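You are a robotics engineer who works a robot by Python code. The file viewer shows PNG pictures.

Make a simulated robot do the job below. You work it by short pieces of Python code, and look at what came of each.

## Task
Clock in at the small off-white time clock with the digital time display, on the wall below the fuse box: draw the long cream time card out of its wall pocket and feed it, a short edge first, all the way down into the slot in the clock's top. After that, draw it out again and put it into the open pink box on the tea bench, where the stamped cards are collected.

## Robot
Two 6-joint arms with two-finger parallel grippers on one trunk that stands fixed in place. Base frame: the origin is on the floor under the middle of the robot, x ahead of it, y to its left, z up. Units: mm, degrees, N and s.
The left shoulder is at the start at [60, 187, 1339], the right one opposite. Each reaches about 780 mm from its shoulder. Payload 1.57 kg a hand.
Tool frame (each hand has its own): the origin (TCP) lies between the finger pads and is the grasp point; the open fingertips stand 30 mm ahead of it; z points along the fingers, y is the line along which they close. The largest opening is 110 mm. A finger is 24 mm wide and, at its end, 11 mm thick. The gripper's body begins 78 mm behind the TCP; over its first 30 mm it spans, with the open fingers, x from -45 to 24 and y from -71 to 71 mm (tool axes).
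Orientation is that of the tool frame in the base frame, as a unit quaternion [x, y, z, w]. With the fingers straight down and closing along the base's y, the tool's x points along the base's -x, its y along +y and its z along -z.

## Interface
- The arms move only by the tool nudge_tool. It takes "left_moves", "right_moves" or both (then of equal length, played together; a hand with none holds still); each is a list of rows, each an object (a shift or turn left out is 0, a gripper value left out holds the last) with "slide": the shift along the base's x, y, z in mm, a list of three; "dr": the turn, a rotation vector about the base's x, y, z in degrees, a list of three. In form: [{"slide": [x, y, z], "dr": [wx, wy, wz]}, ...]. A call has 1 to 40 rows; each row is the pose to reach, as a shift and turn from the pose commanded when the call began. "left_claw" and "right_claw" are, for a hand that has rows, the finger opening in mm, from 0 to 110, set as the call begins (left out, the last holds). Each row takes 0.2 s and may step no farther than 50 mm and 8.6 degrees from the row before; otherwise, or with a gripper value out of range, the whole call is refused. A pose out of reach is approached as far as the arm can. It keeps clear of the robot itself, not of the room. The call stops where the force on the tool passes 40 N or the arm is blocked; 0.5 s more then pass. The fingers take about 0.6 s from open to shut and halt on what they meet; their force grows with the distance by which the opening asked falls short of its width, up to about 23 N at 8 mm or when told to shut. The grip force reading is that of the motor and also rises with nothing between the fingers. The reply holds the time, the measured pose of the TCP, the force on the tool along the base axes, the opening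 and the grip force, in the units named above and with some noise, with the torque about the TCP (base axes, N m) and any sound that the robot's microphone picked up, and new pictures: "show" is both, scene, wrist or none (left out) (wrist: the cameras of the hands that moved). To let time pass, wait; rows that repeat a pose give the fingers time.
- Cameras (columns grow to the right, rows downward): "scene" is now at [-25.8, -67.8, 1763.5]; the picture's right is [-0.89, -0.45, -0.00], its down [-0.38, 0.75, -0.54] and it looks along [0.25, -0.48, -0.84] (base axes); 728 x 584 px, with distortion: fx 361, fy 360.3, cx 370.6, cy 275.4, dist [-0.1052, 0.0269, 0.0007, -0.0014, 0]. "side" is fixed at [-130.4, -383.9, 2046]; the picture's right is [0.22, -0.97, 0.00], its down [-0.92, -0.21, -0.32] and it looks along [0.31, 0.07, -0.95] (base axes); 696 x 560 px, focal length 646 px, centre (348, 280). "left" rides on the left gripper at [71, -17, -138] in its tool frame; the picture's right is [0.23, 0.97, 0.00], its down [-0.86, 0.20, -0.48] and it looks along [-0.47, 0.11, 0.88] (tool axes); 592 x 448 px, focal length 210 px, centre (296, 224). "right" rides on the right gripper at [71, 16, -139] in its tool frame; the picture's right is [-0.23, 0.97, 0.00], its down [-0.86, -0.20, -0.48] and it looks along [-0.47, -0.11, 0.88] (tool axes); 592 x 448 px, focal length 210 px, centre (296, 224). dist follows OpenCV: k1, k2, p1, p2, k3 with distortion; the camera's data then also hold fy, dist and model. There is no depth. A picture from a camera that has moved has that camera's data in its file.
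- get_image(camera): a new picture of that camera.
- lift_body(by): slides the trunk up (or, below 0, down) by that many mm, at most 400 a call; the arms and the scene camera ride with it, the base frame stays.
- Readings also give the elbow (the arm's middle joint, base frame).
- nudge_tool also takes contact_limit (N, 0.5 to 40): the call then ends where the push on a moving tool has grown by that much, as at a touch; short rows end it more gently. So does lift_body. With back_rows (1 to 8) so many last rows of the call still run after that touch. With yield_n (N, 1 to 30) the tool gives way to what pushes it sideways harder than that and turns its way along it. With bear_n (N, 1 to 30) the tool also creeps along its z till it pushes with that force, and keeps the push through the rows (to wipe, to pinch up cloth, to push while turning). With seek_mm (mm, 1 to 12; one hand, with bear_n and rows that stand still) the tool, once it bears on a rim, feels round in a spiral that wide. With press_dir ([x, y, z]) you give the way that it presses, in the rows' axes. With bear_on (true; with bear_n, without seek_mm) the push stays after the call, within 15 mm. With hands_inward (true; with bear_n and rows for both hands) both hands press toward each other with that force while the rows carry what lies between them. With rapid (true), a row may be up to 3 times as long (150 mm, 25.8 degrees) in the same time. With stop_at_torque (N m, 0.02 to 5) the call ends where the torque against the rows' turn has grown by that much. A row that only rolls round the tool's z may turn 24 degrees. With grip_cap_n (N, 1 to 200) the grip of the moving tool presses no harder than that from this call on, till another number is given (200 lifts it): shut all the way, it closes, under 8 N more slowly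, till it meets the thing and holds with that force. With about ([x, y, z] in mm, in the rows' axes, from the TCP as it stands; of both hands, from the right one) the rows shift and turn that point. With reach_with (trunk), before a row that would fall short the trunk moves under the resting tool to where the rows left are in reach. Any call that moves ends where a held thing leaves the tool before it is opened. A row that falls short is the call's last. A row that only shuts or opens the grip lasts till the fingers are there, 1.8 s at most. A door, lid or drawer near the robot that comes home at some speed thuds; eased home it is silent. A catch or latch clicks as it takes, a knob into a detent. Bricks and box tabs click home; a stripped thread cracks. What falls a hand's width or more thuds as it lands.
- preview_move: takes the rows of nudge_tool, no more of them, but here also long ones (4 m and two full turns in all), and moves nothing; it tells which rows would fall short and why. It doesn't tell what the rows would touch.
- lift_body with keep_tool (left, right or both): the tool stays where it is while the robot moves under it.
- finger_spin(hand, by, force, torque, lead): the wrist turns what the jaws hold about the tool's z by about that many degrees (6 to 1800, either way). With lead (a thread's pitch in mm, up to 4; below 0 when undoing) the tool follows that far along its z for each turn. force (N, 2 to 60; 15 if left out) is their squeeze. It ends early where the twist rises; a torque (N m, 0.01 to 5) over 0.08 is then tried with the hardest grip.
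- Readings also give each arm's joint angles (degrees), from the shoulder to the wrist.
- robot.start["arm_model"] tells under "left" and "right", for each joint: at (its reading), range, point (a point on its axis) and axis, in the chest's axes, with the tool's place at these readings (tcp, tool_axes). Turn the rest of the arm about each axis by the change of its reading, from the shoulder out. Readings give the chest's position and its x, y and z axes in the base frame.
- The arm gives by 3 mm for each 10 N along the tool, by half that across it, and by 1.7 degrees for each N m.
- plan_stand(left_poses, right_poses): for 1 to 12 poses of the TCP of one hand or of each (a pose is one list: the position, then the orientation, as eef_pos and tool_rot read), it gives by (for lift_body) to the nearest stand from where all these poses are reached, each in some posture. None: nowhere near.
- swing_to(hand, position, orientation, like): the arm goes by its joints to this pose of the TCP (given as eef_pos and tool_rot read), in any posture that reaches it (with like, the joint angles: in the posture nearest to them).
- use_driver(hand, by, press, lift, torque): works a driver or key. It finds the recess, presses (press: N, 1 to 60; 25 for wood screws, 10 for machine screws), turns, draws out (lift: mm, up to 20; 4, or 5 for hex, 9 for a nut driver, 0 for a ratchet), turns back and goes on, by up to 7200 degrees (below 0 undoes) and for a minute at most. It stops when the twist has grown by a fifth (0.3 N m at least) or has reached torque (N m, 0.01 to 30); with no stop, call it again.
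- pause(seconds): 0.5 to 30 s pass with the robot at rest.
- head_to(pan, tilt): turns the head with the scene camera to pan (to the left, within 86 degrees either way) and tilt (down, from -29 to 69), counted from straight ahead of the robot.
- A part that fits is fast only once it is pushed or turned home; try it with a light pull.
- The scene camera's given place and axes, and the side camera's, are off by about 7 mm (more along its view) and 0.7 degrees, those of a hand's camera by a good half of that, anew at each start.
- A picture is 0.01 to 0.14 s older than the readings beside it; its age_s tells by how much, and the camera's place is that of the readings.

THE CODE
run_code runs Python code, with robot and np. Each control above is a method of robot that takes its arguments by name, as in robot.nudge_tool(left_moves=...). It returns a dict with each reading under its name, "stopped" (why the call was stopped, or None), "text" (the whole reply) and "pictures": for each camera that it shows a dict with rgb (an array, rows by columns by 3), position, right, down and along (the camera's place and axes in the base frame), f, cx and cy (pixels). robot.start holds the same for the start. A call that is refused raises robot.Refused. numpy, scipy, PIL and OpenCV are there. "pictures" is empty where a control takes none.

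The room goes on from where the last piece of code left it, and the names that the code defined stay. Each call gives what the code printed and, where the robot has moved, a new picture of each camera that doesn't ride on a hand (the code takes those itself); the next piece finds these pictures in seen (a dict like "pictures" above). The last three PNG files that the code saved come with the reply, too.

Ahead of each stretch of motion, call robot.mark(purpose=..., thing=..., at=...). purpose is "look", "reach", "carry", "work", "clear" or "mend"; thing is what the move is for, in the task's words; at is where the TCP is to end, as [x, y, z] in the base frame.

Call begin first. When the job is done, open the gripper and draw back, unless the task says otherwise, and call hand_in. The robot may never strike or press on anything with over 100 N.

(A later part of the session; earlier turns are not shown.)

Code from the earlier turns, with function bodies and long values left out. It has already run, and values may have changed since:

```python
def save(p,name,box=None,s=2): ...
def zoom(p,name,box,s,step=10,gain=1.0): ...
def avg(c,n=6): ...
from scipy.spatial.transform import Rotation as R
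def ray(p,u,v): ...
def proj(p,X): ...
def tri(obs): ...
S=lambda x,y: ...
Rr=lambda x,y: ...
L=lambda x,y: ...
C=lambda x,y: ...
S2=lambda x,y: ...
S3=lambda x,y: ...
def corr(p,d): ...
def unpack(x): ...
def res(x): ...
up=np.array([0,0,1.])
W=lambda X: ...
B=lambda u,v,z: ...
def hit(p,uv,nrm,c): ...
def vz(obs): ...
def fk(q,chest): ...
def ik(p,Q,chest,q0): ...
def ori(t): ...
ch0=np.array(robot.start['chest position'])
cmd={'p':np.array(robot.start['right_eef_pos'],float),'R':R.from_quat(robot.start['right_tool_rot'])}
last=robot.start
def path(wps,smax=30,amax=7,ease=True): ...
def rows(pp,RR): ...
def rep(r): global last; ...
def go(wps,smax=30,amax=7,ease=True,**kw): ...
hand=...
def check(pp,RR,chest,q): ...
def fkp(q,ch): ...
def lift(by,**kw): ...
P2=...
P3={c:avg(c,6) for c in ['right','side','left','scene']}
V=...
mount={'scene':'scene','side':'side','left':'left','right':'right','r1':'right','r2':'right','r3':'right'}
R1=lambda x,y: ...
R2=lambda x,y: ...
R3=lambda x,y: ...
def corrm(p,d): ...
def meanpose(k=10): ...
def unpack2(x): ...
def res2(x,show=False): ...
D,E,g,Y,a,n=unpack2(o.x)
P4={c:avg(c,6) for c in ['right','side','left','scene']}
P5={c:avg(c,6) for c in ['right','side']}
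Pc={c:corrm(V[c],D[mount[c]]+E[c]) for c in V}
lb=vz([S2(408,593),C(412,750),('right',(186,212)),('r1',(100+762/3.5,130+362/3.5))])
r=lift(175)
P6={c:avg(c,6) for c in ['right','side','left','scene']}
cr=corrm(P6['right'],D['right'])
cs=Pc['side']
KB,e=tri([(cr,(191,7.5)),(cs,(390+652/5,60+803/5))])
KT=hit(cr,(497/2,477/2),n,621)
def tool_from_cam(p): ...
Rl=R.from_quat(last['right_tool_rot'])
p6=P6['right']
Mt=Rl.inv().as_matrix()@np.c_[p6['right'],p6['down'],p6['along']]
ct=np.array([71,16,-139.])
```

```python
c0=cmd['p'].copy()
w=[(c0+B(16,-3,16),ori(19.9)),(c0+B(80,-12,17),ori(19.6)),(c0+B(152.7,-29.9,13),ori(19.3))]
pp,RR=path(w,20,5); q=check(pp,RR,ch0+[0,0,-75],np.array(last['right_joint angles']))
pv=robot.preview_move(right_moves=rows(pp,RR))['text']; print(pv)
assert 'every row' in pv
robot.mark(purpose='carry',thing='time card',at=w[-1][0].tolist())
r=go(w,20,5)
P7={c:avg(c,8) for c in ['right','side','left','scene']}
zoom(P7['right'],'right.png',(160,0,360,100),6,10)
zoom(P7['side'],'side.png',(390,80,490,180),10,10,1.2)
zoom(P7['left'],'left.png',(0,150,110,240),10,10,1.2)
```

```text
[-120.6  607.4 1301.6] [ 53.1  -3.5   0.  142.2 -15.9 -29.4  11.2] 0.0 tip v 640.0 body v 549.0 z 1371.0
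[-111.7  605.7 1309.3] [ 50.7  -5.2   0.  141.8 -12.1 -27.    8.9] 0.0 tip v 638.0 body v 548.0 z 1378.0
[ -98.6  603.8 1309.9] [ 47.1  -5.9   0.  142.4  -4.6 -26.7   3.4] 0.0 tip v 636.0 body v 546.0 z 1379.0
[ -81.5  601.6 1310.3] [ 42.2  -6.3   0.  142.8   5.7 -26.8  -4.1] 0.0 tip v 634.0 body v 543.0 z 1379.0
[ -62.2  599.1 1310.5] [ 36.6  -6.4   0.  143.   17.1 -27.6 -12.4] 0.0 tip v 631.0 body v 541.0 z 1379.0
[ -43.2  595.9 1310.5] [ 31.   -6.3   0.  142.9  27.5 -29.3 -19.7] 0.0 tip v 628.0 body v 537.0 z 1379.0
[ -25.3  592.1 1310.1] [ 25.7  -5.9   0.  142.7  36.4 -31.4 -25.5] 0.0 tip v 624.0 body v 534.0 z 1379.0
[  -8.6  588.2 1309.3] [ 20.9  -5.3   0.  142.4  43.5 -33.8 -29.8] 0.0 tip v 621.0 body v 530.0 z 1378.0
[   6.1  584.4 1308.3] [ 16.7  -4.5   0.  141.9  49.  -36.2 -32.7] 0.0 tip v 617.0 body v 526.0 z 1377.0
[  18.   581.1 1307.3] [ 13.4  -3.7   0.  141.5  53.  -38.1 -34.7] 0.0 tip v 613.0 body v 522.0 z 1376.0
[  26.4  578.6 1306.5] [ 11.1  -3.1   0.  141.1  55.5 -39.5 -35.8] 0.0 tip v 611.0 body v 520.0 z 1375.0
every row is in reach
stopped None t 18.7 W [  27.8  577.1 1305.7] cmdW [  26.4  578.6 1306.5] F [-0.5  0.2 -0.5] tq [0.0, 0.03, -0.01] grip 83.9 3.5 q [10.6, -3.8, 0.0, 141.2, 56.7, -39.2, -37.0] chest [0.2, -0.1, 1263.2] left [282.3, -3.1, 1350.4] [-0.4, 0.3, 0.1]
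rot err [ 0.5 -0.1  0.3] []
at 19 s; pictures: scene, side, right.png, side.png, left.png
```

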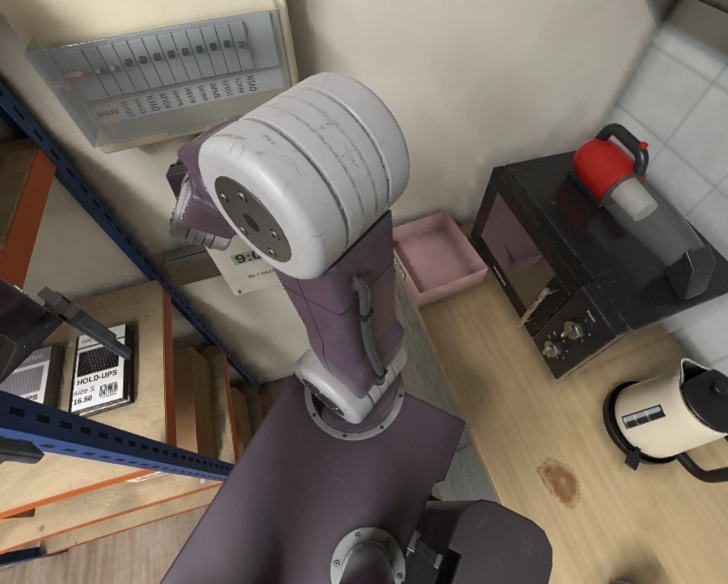

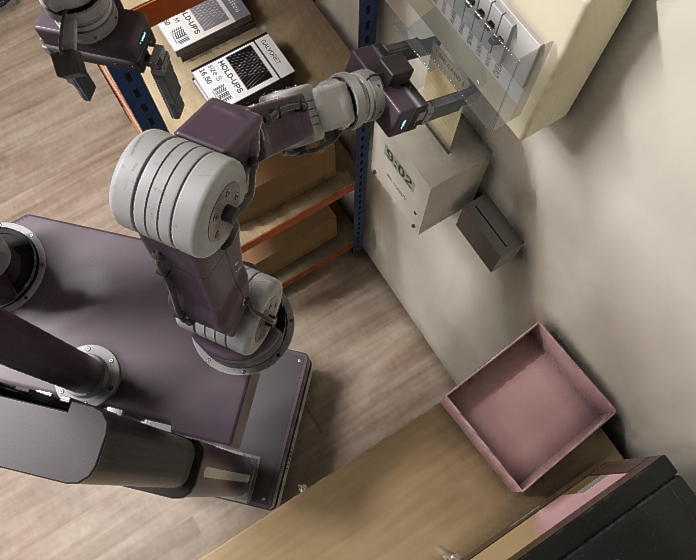

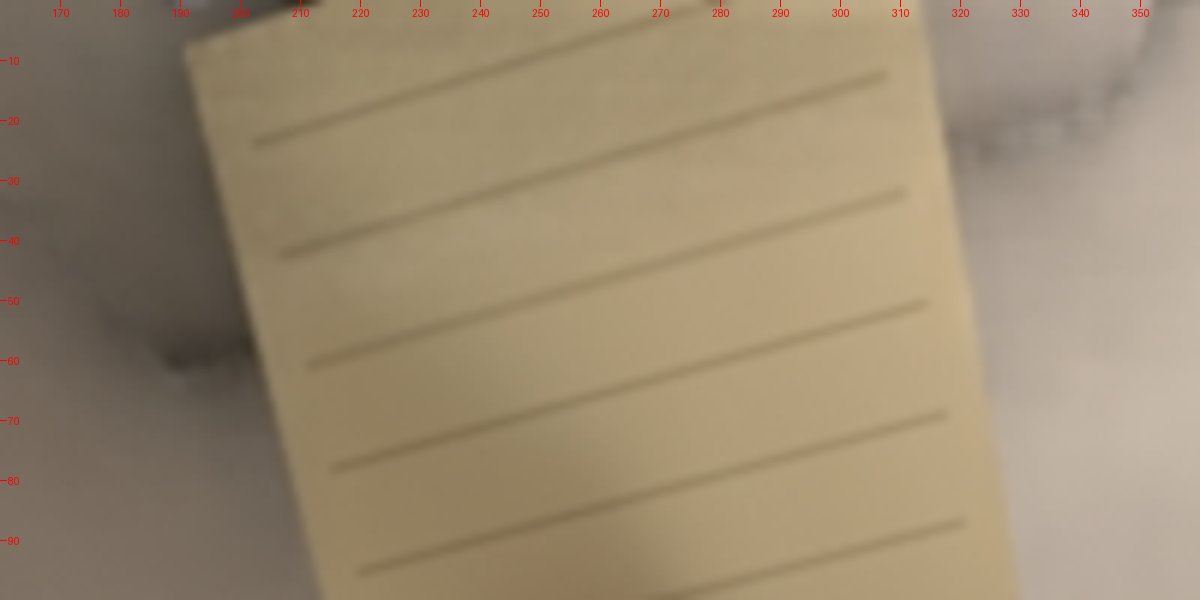

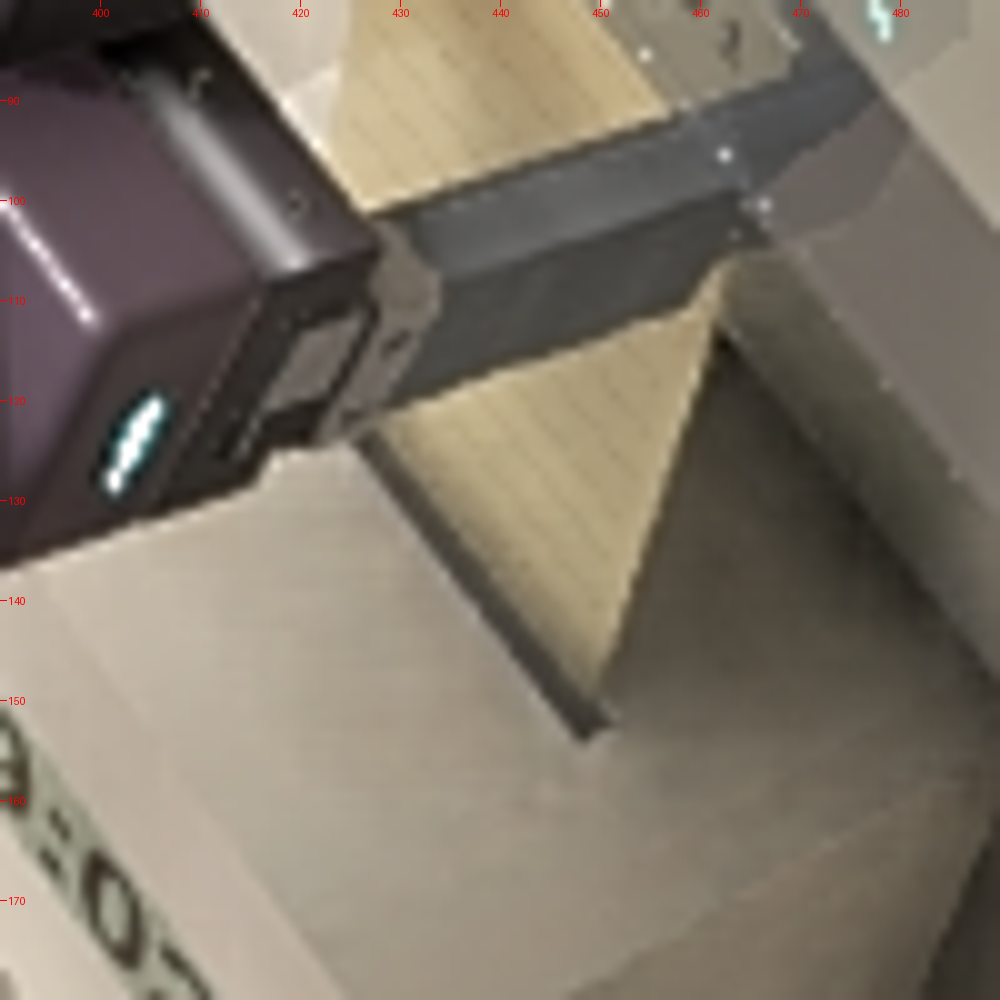

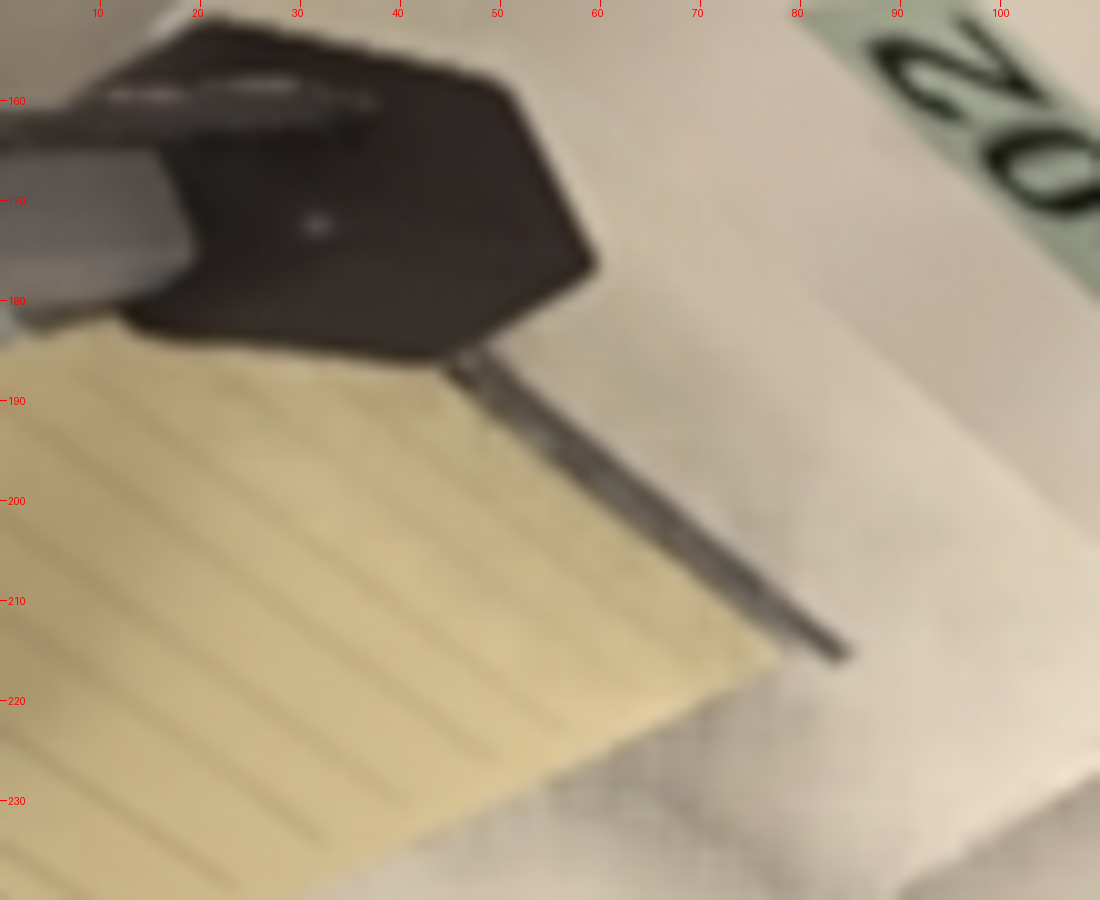

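```python
cr=corrm(P7['right'],D['right']); cl=corrm(P7['left'],D['left'])
sR=W(hit(cs,(390+59.7,80+73.1),up,g['top'])); sL=W(hit(cl,(84.8,215.9),up,g['top'])); print('slot ends',sR,sL)
for h in (5,6,7,8,9):
    kR=W(hit(cs,(390+59.2,80+69.8),up,g['top']+h)); kL=W(hit(cl,(79.2,215.8),up,g['top']+h)); kH=W(hit(cr,(190.7,7.7),up,g['top']+h))
    print(h,'R end',kR-sR,'L end',kL-sL,'hand',kH)
tp6,tR6=tool_from_cam(P6['right']); tp7,tR7=tool_from_cam(P7['right'])
print('pred',W(tp7+tR7.apply(tR6.inv().apply(KB-tp6))),'slot back edge by hand cam',W(hit(cr,(200,1.5),up,g['top'])),W(hit(cr,(189,1),up,g['top'])))
```

```text
slot ends [ -16.1  589.6 1140.5] [  71.4  590.  1140.5]
5 R end [3.3 0.5 5. ] L end [-4.7  2.4  5. ] hand [ -14.1  590.1 1145.5]
6 R end [ 2.9 -0.   6. ] L end [-4.5  1.2  6. ] hand [ -13.7  589.  1146.5]
7 R end [ 2.5 -0.5  7. ] L end [-4.3 -0.1  7. ] hand [ -13.3  587.8 1147.5]
8 R end [ 2.2 -0.9  8. ] L end [-4.1 -1.3  8. ] hand [ -12.9  586.6 1148.5]
9 R end [ 1.8 -1.4  9. ] L end [-3.9 -2.5  9. ] hand [ -12.5  585.5 1149.5]
pred [ -13.9  588.1 1146.4] slot back edge by hand cam [  -7.5  593.7 1140.5] [ -14.4  590.9 1140.5]
at 19 s; pictures: none, as the robot has not moved
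```

```python
robot.mark(purpose='work',thing='time card into the slot of the time clock',at=(cmd['p']+[0,0,-138]).tolist())
r=lift(-138,contact_limit=3)
print(r['text'])
P8={c:avg(c,6) for c in ['right','side','left','scene']}
save(P8['right'],'right.png',None,2)
zoom(P8['side'],'side.png',(350,70,520,240),6,20,1.2)
zoom(P8['left'],'left.png',(0,100,200,320),4,20,1.2)
```

```text
stopped the force on the tool changed by as much as was asked; the commanded pose is now the measured one t 24.3 W [  26.4  577.1 1227.3] cmdW [  26.4  578.6 1228.1] F [-0.5  0.6  0.9] tq [-0.01, -0.01, -0.01] grip 83.9 3.6 q [10.8, -3.8, 0.0, 141.2, 56.3, -39.1, -36.9] chest [0.7, -1.2, 1185.4] left [281.6, -4.0, 1271.5] [-0.1, 0.2, 0.7]
rot err [ 0.2 -0.1  0.4] []
time_s: 24.3
left_eef_pos: [281.6, -4.0, 1271.5]
left_tool_rot: [-0.001, 1.0, 0.001, 0.0]
left_contact_force: [-0.1, 0.2, 0.7]
left_wrist_torque: [0.0, 0.01, -0.01]
left_grip_width: 110.0
left_grasp_force: 0.0
left_joint angles: [-40.7, 1.8, 0.0, 85.5, 0.0, 92.8, 40.7]
left_elbow: [93.0, 161.9, 1471.5]
right_eef_pos: [427.5, -388.6, 1227.3]
right_tool_rot: [0.309, 0.756, -0.219, 0.534]
right_contact_force: [0.1, -0.8, 0.9]
right_wrist_torque: [-0.01, -0.01, -0.01]
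right_grip_width: 83.9
right_grasp_force: 3.6
right_joint angles: [10.8, -3.8, 0.0, 141.2, 56.3, -39.1, -36.9]
right_elbow: [73.5, -188.6, 1472.1]
trunk travel left (down, up): [-713.0, 277.0]
chest position: [0.7, -1.2, 1185.4]
chest axes: [[1.0, 0.0, -0.0004], [0.0, 1.0, 0.0009], [0.0004, -0.0009, 1.0]]
head pan, tilt: [-63.0, 57.0]
stopped: the force on the tool changed by as much as was asked; the commanded pose is now the measured one
at 24 s; pictures: scene, side, right.png, side.png, left.png
```

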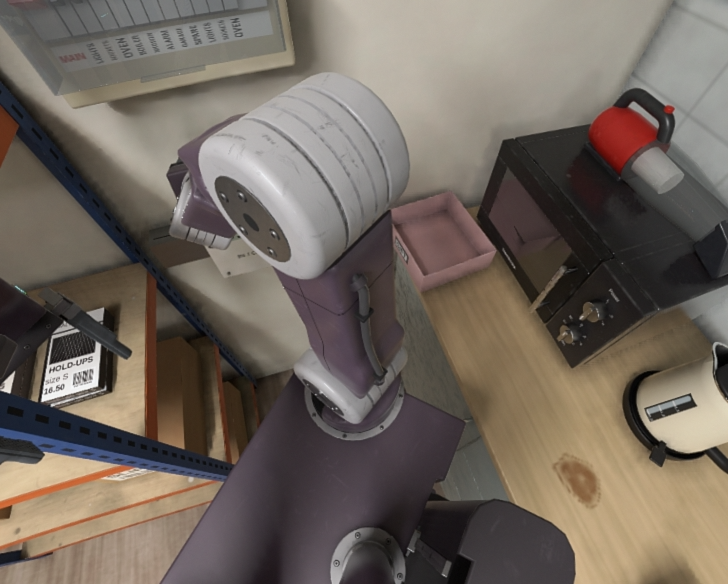

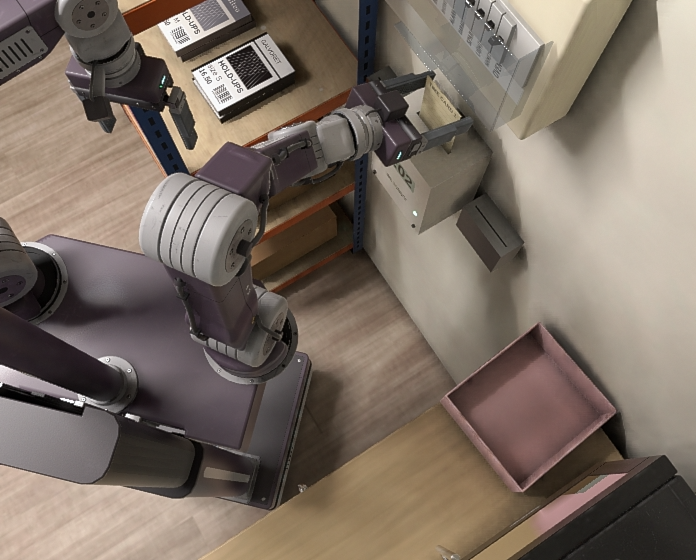

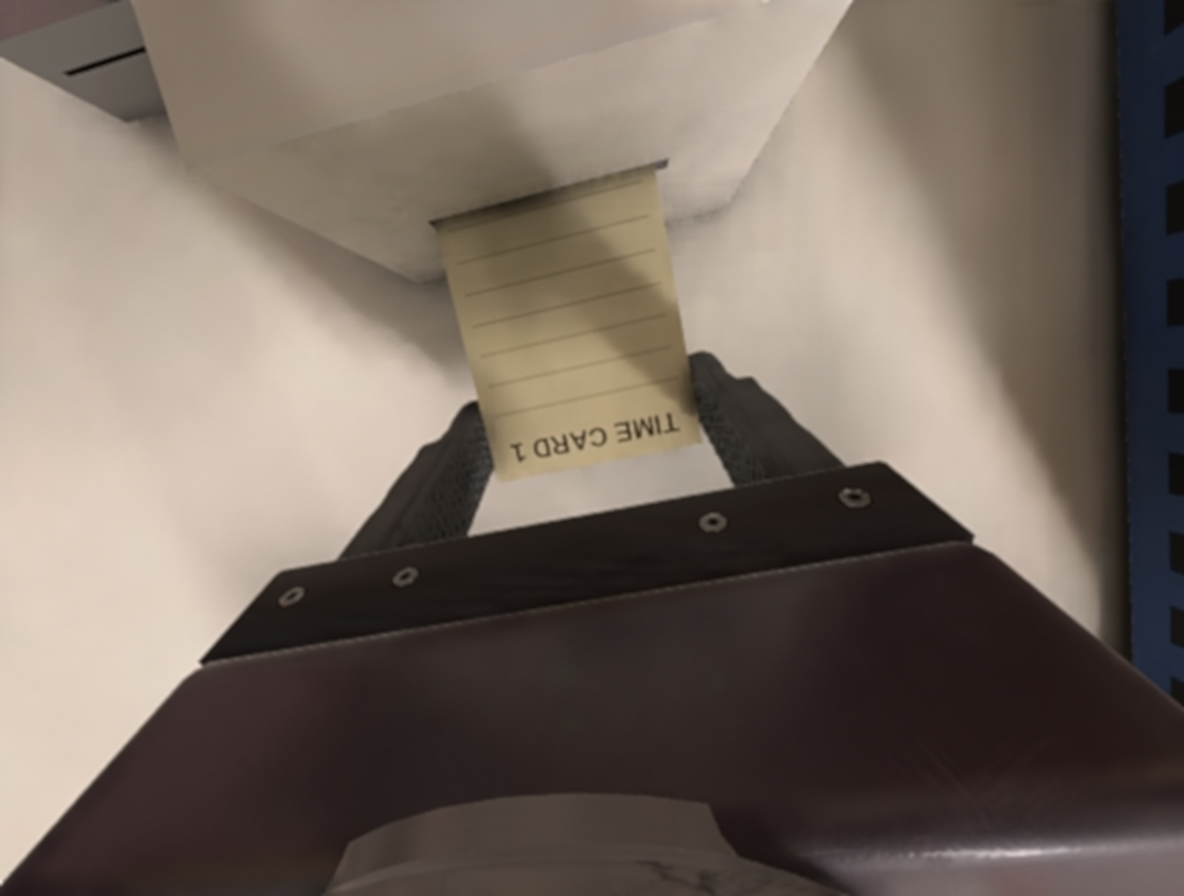

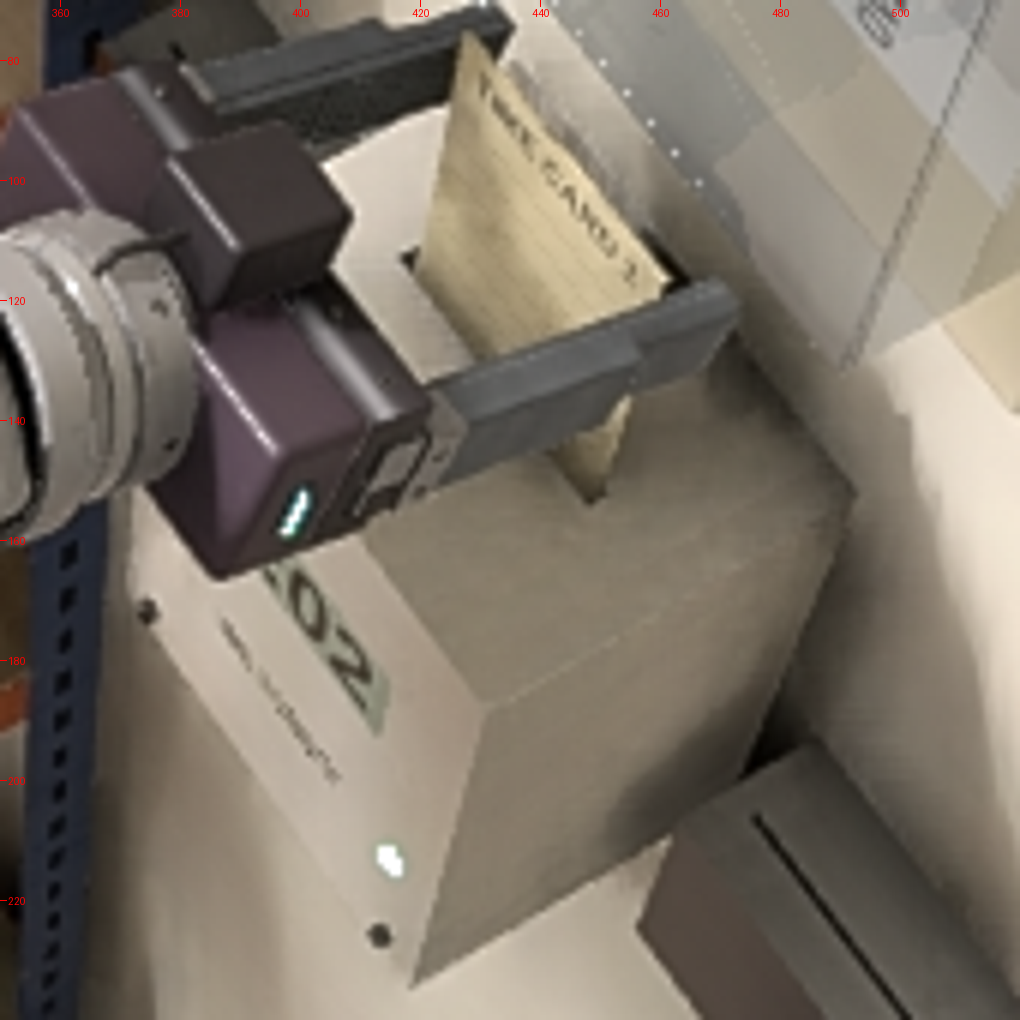

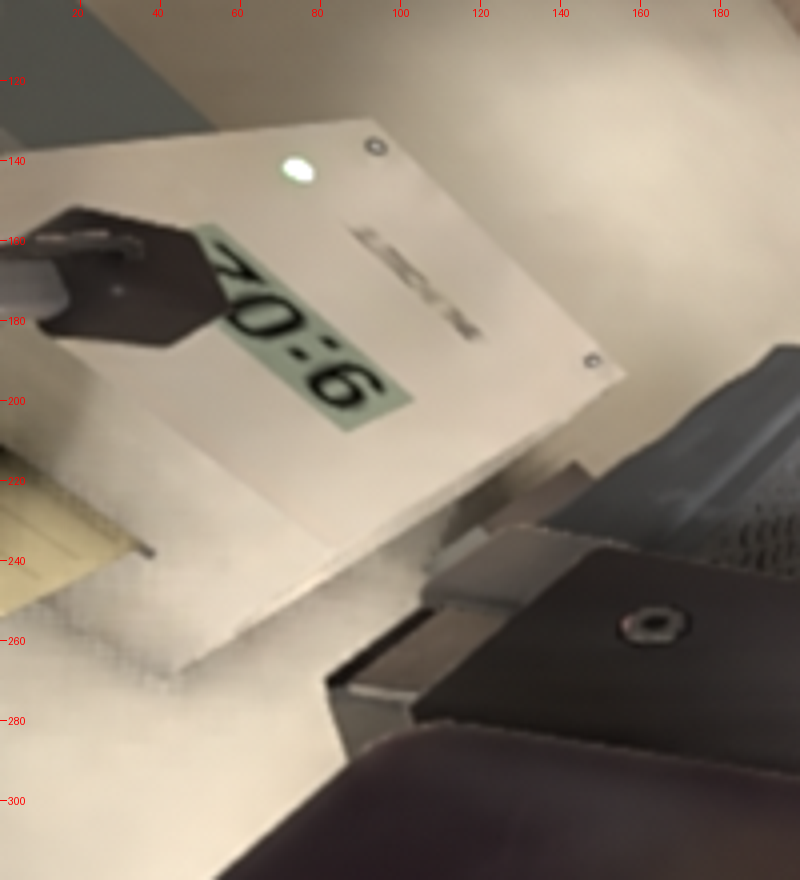

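```python
cmd['p']=np.array(last['right_eef_pos'],float); cmd['R']=R.from_quat(last['right_tool_rot'])
robot.mark(purpose='work',thing='time card out of the time clock',at=(cmd['p']+[0,0,82]).tolist())
r=lift(82)
P9={c:avg(c,6) for c in ['right','side','left','scene']}
save(P9['right'],'right.png',None,2)
zoom(P4['scene'],'scene.png',(390,80,660,360),4,20,1.3)
zoom(P2['right'],'r2.png',(0,70,260,330),4,20,1.3)
```

```text
stopped None t 25.9 W [  28.7  576.9 1308.7] cmdW [  26.4  577.1 1309.3] F [ 0.6 -0.2  0.3] tq [-0.01, 0.04, -0.03] grip 83.9 4.0 q [10.6, -3.8, 0.0, 141.2, 56.6, -39.1, -37.0] chest [0.6, -1.7, 1267.1] left [281.2, -2.7, 1353.5] [0.1, -0.7, 0.3]
rot err [ 0.3 -0.  -0.1] []
at 26 s; pictures: scene, side, right.png, scene.png, r2.png
```

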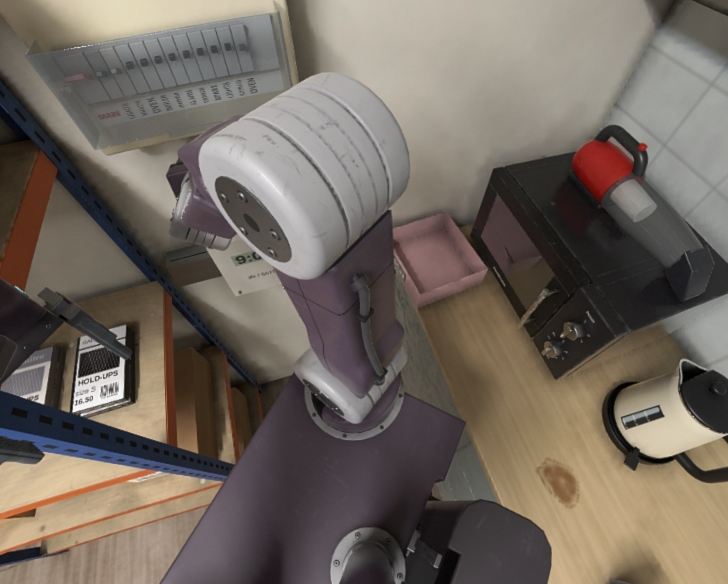

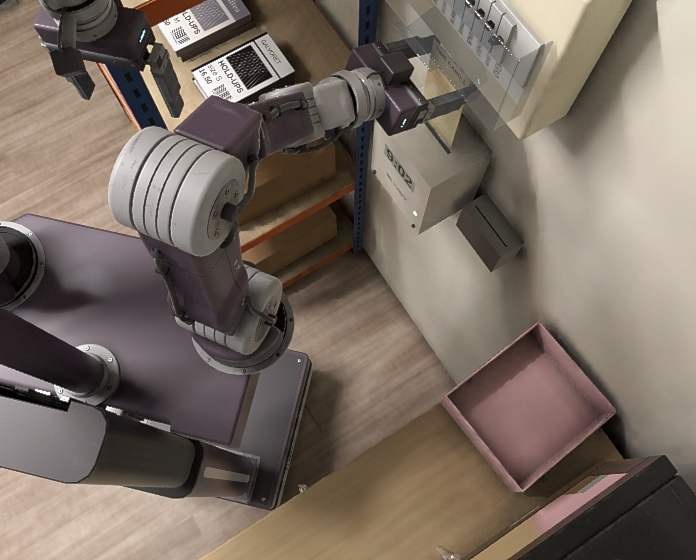

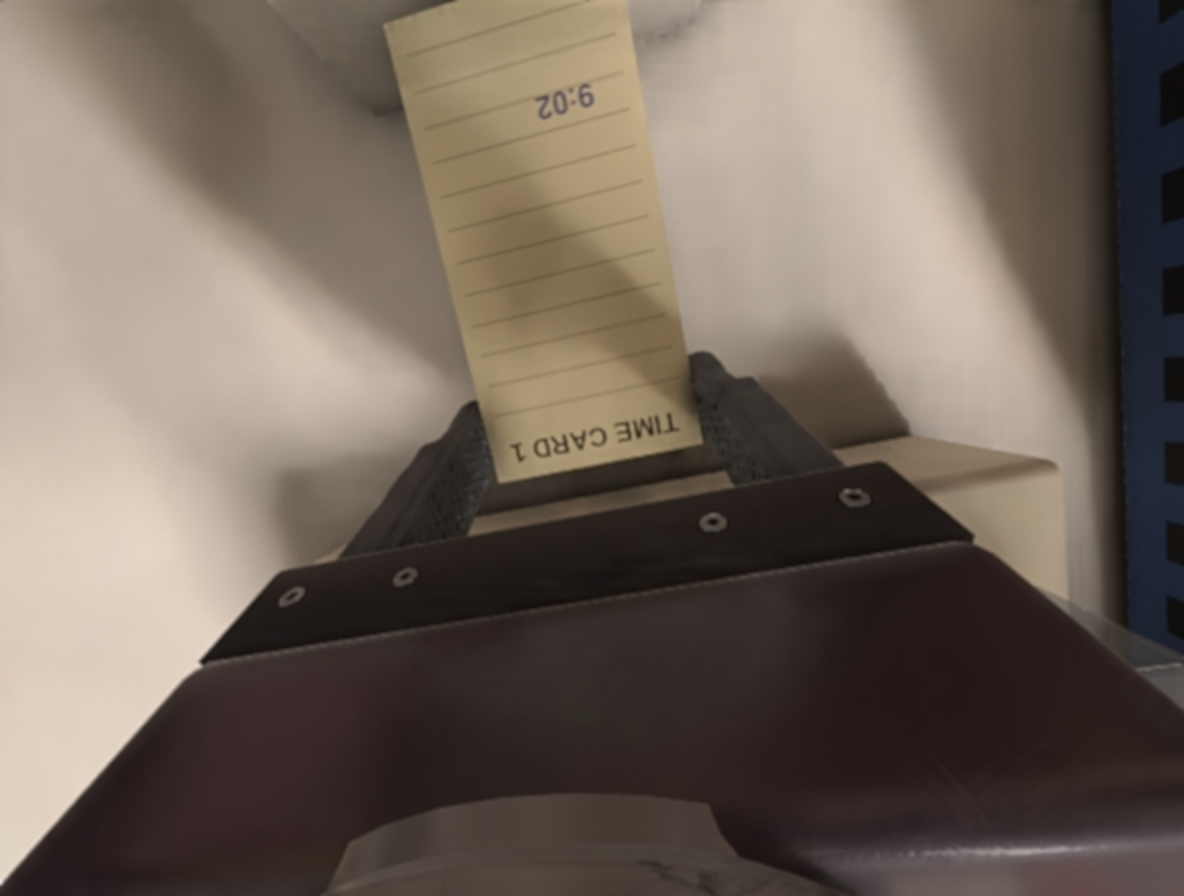

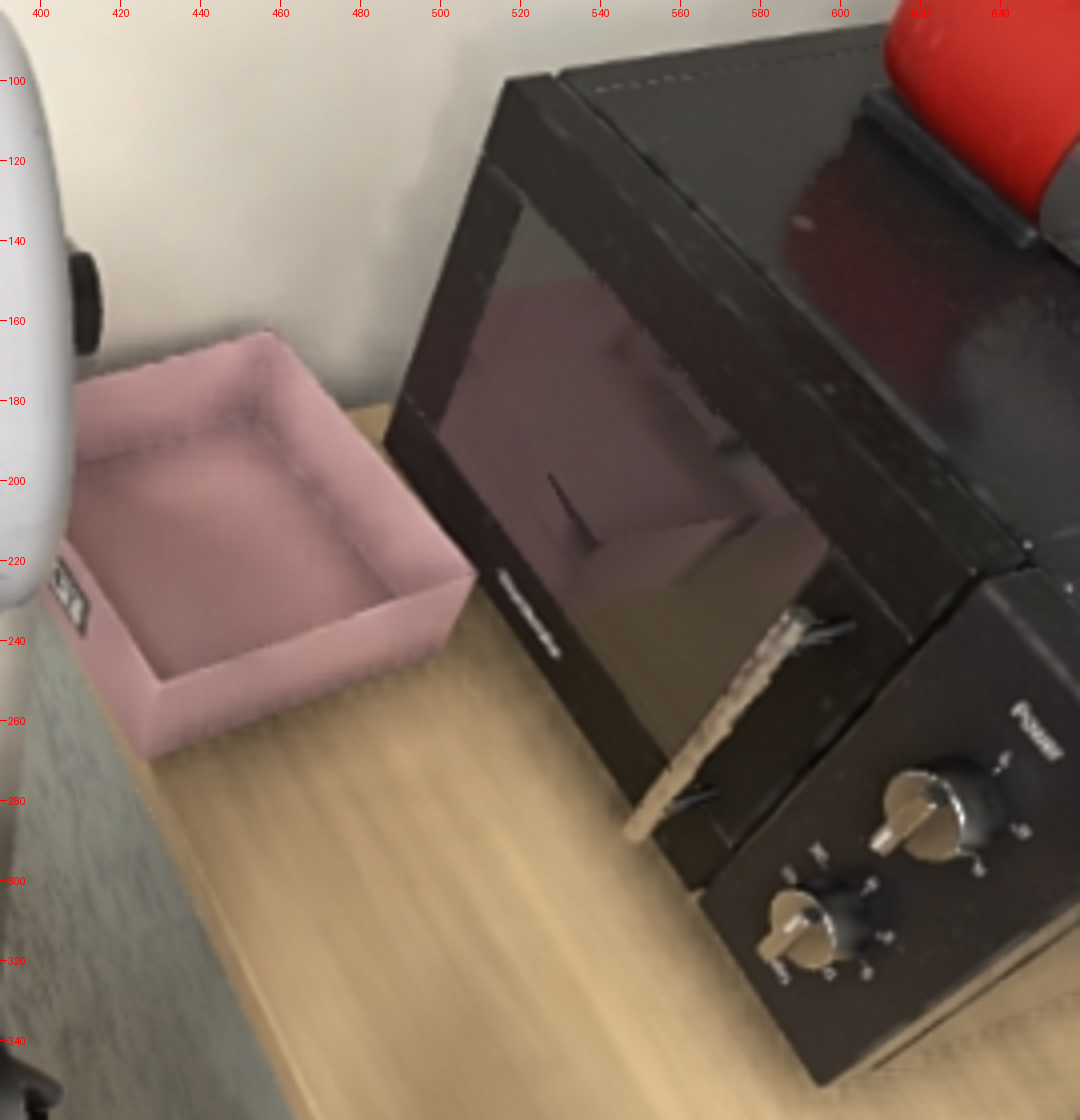

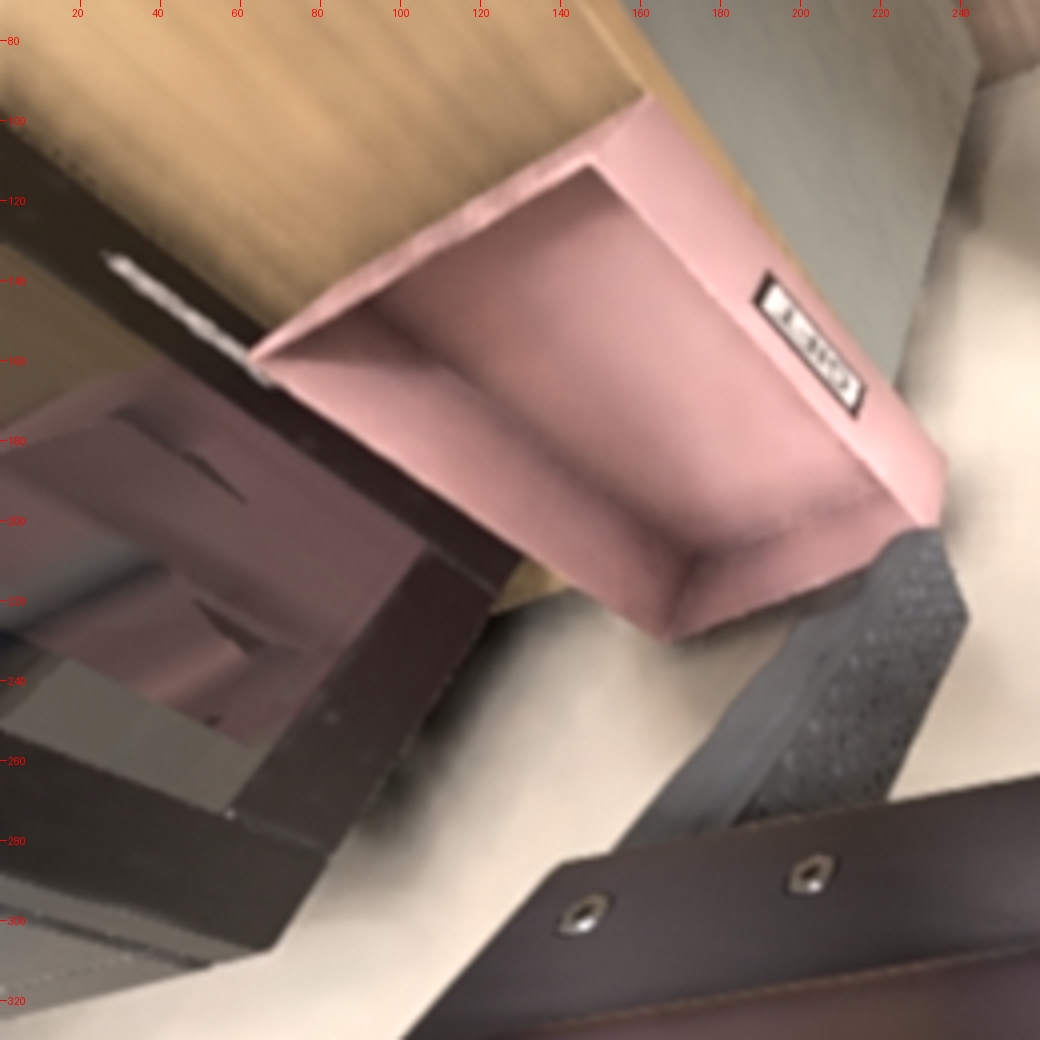

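```python
c4=corrm(P4['scene'],D['scene']); r2=Pc['r2']
C4=lambda x,y:(c4,(390+x/4,80+y/4)); Q2=lambda x,y:(r2,(x/4,70+y/4))
for nm,o in {'Dbot':[C4(146,759),Q2(648,92),(cs,S3(80,402)[1])],'Cbot':[C4(443,649),(cs,S3(367,767)[1])],'Din':[C4(161,681),Q2(591,164),(cs,S3(109,386)[1])],'Cin':[Q2(259,358),(cs,S3(410,757)[1])],'Bin floor':[C4(255,410),Q2(692,562),(cs,S3(724,455)[1])],'micro top':[C4(507,79),Q2(271,949),(cs,S3(980,619)[1])]}.items():
    Z,e=tri(o); print(nm,W(Z),e)
# card in the tool frame
kb=tR6.inv().apply(KB-tp6); kt=tR6.inv().apply(KT-tp6); dk=(kb-kt)/np.linalg.norm(kb-kt); kb-=2.5*dk; kt-=2.5*dk
print(kb,kt,np.degrees(np.arctan2(dk[2],dk[0])))
card=np.array([[k[0],s*42,k[2]] for k in(kb,kt) for s in(-1,1)])
sh=np.array([59.7,-187.3,0]); chn=np.array(last['chest position'])
def inplane(p,pitch,roll):
    h=(p-sh)*[1,1,0]; h/=np.linalg.norm(h); t=np.radians(pitch); z=h*np.cos(t)-up*np.sin(t); y=np.cross(up,h)
    return R.from_matrix(np.c_[np.cross(y,z),y,z])*R.from_rotvec([0,0,roll],degrees=True)
Rbox=R.from_rotvec([0,0,4.7],degrees=True)*ori(90)
pe=B(-402,577,1010); print('roll',(inplane(pe,90,0).inv()*Rbox).as_rotvec(degrees=True))
re=(inplane(pe,90,0).inv()*Rbox).as_rotvec(degrees=True)[2]
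w=[(B(-50,587,1309),ori(20.5))]+[(p,inplane(p,t,ro)) for p,t,ro in[(B(-125,585,1303),23,0),(B(-195,575,1270),33,0),(B(-255,568,1225),46,0),(B(-310,565,1172),60,0.12*re),(B(-365,569,1100),77,0.52*re)]]+[(pe,Rbox)]
pp,RR=path(w,32,7); q=np.array(last['right_joint angles'])
for p,r_ in zip(pp,RR):
    q,c=ik(p,r_,chn,q); H=np.array([W(p+r_.apply(h)) for h in hand]); K=np.array([W(p+r_.apply(h)) for h in card])
    print(W(p),q,round(c,1),'tipv',H[:4,1].max().round(),'bodyv',H[4:,1].max().round(),'top',W(p+r_.apply([-45,0,-108])),'card',K[1],K[:,1].max().round())
print(len(pp),robot.preview_move(right_moves=rows(pp,RR))['text'])
```

```text
Dbot [-317.2  406.7  865.7] [array([-0.5, -0. ]), array([-0.3,  0.2]), array([-0.1,  0.5])]
Cbot [-512.2  422.4  868.5] [array([0.1, 0.1]), array([ 0. , -0.2])]
Din [-319.8  410.5  929.8] [array([0.3, 0.1]), array([-0.3, -0.5]), array([ 0.4, -0.5])]
Cin [-510.9  426.6  930.1] [array([0. , 0.1]), array([-0.1,  0.1])]
Bin floor [-491.8  636.   868.6] [array([-0.3,  0.2]), array([0.5, 0.9]), array([-0.7,  1.1])]
micro top [-553.3  576.9 1127.5] [array([0.3, 0.1]), array([0.1, 0. ]), array([-0. , -0.4])]
[142.7 -42.   63.3] [-18.1 -42.    7.2] 19.236288434247083
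roll [ -0.    0.  -42.4]
[  14.1  579.5 1309.3] [ 14.4  -4.6   0.  142.5  51.5 -37.3 -33.9] 0.0 tipv 612.0 bodyv 522.0 top [  13.7  493.  1388. ] card [  56.   590.9 1153.5] 593.0
[  -1.3  582.1 1309.3] [ 18.5  -5.6   0.  143.4  46.3 -34.9 -31.2] 0.0 tipv 615.0 bodyv 524.0 top [  -1.6  495.8 1388.3] card [  40.7  593.  1153.5] 595.0
[ -19.3  584.5 1309.2] [ 23.6  -6.7   0.  144.2  39.4 -32.3 -27.2] 0.0 tipv 617.0 bodyv 527.0 top [ -19.5  498.5 1388.6] card [  22.6  594.8 1153.4] 598.0
[ -39.8  586.4 1309.1] [ 29.5  -7.7   0.  144.9  30.3 -29.5 -21.4] 0.0 tipv 619.0 bodyv 529.0 top [ -39.9  500.8 1388.8] card [   2.2  596.  1153.2] 599.0
[ -62.6  587.4 1308.7] [ 35.3  -8.5   0.  145.1  21.7 -27.  -15.7] 0.0 tipv 621.0 bodyv 532.0 top [ -61.4  502.6 1389.3] card [ -20.6  596.2 1152.8] 601.0
[ -87.7  587.3 1307.2] [ 41.1  -9.    0.  145.   13.6 -24.8 -10.1] 0.0 tipv 622.0 bodyv 534.0 top [ -84.2  503.7 1389. ] card [ -45.9  595.  1151.2] 602.0
[-114.   585.9 1304.5] [ 47.2  -9.    0.  144.9   4.  -23.3  -3. ] 0.0 tipv 623.0 bodyv 536.0 top [-108.2  503.7 1387.5] card [ -72.4  592.4 1148.4] 602.0
[-140.3  583.3 1299.2] [ 52.   -8.9   0.  143.6  -1.  -19.5   0.9] 0.0 tipv 623.0 bodyv 541.0 top [-131.1  505.1 1385.8] card [ -97.8  585.2 1143.2] 602.0
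[-166.6  579.3 1287. ] [ 55.8  -7.7   0.  141.9  -1.9 -15.4   1.8] 0.0 tipv 623.0 bodyv 546.0 top [-153.6  507.5 1378.4] card [-122.3  574.  1131.5] 602.0
[-192.5  575.3 1271.5] [ 59.2  -5.5   0.  140.1  -0.6 -12.    0.6] 0.0 tipv 622.0 bodyv 553.0 top [-176.1  510.7 1367.6] card [-145.9  562.8 1117.2] 601.0
[-217.5  572.1 1255.1] [ 62.9  -2.5   0.  136.6  -4.9  -6.4   4.8] 0.0 tipv 622.0 bodyv 561.0 top [-200.4  516.8 1356.8] card [-165.7  549.4 1103.6] 601.0
[-241.7  569.3 1236.2] [ 66.1   1.4   0.  132.6 -22.3  -1.1  22.2] 0.0 tipv 621.0 bodyv 570.0 top [-224.8  524.  1342.8] card [-183.9  536.7 1088.7] 601.0
[-264.9  567.2 1216.4] [ 69.1   6.1   0.  127.8   5.7   4.6  -6.8] 0.0 tipv 620.0 bodyv 579.0 top [-249.3  532.5 1327.1] card [-201.8  523.7 1074. ] 601.0
[-287.3  565.6 1195.6] [ 72.   11.4   0.  122.2   4.   10.5  -7.3] 0.0 tipv 617.0 bodyv 587.0 top [-273.8  542.  1309.4] card [-220.1  509.9 1059.6] 600.0
[-307.9  565.  1174.4] [ 74.1  17.2   0.  115.9   0.5  16.3  -5.5] 0.0 tipv 616.0 bodyv 596.0 top [-296.7  552.5 1290.2] card [-236.5  497.9 1045.7] 600.0
[-326.4  565.5 1153.4] [ 76.6  23.2   0.  109.    2.7  22.5 -12.8] 0.0 tipv 611.0 bodyv 601.0 top [-317.8  563.4 1270. ] card [-256.1  483.4 1033. ] 599.0
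[-343.3  566.5 1132.7] [ 78.4  29.5   0.  101.5   2.4  28.8 -17.7] 0.0 tipv 607.0 bodyv 606.0 top [-336.7  574.5 1249.2] card [-275.6  470.4 1021.7] 598.0
[-357.8  568.  1112.2] [ 79.4  35.8   0.   93.6   1.   35.  -20.8] 0.0 tipv 603.0 bodyv 611.0 top [-352.7  585.6 1227.7] card [-293.4  459.4 1011.1] 598.0
[-369.4  569.7 1091.8] [ 80.3  41.8   0.   86.3   0.5  40.2 -24.7] 0.0 tipv 599.0 bodyv 614.0 top [-365.2  595.  1206. ] card [-309.8  450.9  999.8] 597.0
[-379.1  571.4 1072.1] [ 81.3  47.3   0.   79.8   1.   44.2 -30.1] 0.0 tipv 595.0 bodyv 615.0 top [-375.6  601.7 1185.1] card [-326.   444.4  987.2] 595.0
[-387.2  572.9 1053.6] [ 82.   52.6   0.   73.2   1.   48.3 -34.3] 0.0 tipv 592.0 bodyv 615.0 top [-384.   607.8 1165.2] card [-340.6  439.4  975.2] 594.0
[-393.6  574.4 1036.8] [ 82.4  57.6   0.   66.6   0.7  52.3 -37.7] 0.0 tipv 588.0 bodyv 615.0 top [-390.4  613.3 1147.1] card [-353.2  435.6  964.3] 593.0
[-398.5  575.8 1022.1] [ 82.6  62.2   0.   60.2   0.4  56.  -40.4] 0.0 tipv 591.0 bodyv 622.0 top [-395.1  618.  1131.1] card [-363.7  433.   954.6] 596.0
[-402.  577. 1010.] [ 82.7  66.3   0.   54.3  -0.   59.4 -42.5] 0.0 tipv 594.0 bodyv 628.0 top [-398.3  621.8 1118. ] card [-371.8  431.3  946.7] 598.0
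24 every row is in reach
at 26 s; pictures: scene, side
```

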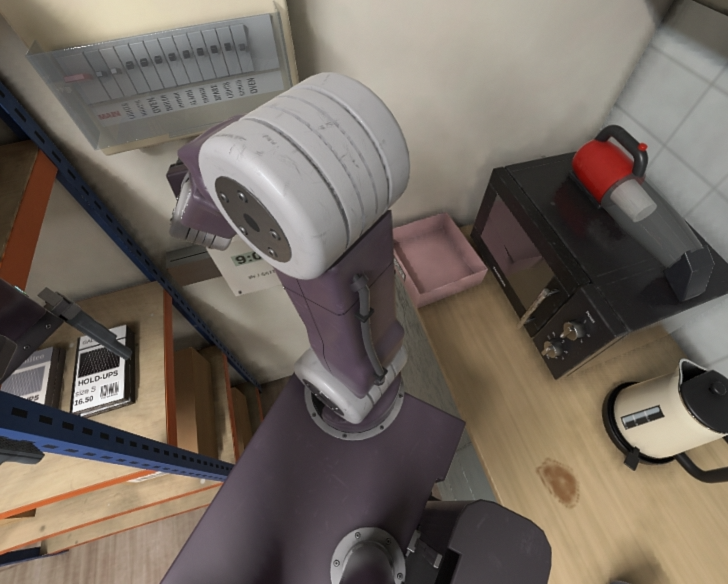

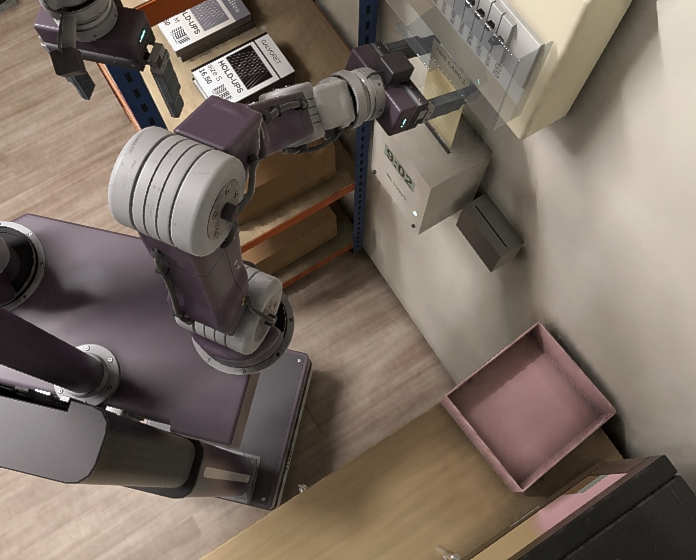

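```python
RL=[]
for i,(p,r_) in enumerate(zip(pp,RR)):
    if i>=7:
        h=(p-sh)*[1,1,0]; h/=np.linalg.norm(h); y=np.cross(up,h); z=r_.apply([0,0,1]); z2=z-(z@y)*y; z2/=np.linalg.norm(z2)
        r_=R.from_rotvec(np.cross(z,z2))*r_
    RL.append(r_)
pv=robot.preview_move(right_moves=rows(pp,RL))['text']; assert 'every row' in pv
robot.mark(purpose='carry',thing='time card to the pink box',at=B(-402,579,908).tolist())
r=robot.nudge_tool(right_moves=rows(pp,RL))
if not r['stopped']: cmd['p']=pp[-1]; cmd['R']=RL[-1]
rep(r)
P10={c:avg(c,6) for c in ['right','side','scene']}
save(P10['right'],'right.png',None,2)
zoom(P10['side'],'side.png',(420,280,696,560),4,20,1.3)
```

```text
stopped None t 31.2 W [-399.8  577.  1011.2] cmdW [-402.  577. 1010.] F [0.2 0.4 0.3] tq [-0.02, -0.01, -0.02] grip 83.9 4.0 q [82.5, 65.0, 0.0, 56.2, 0.0, 58.5, -42.3] chest [-0.9, -3.6, 1266.5] left [280.5, -2.9, 1354.1] [0.1, -0.8, 0.2]
rot err [ 0.1 -0.2  0.1] []
at 31 s; pictures: scene, side, right.png, side.png
```

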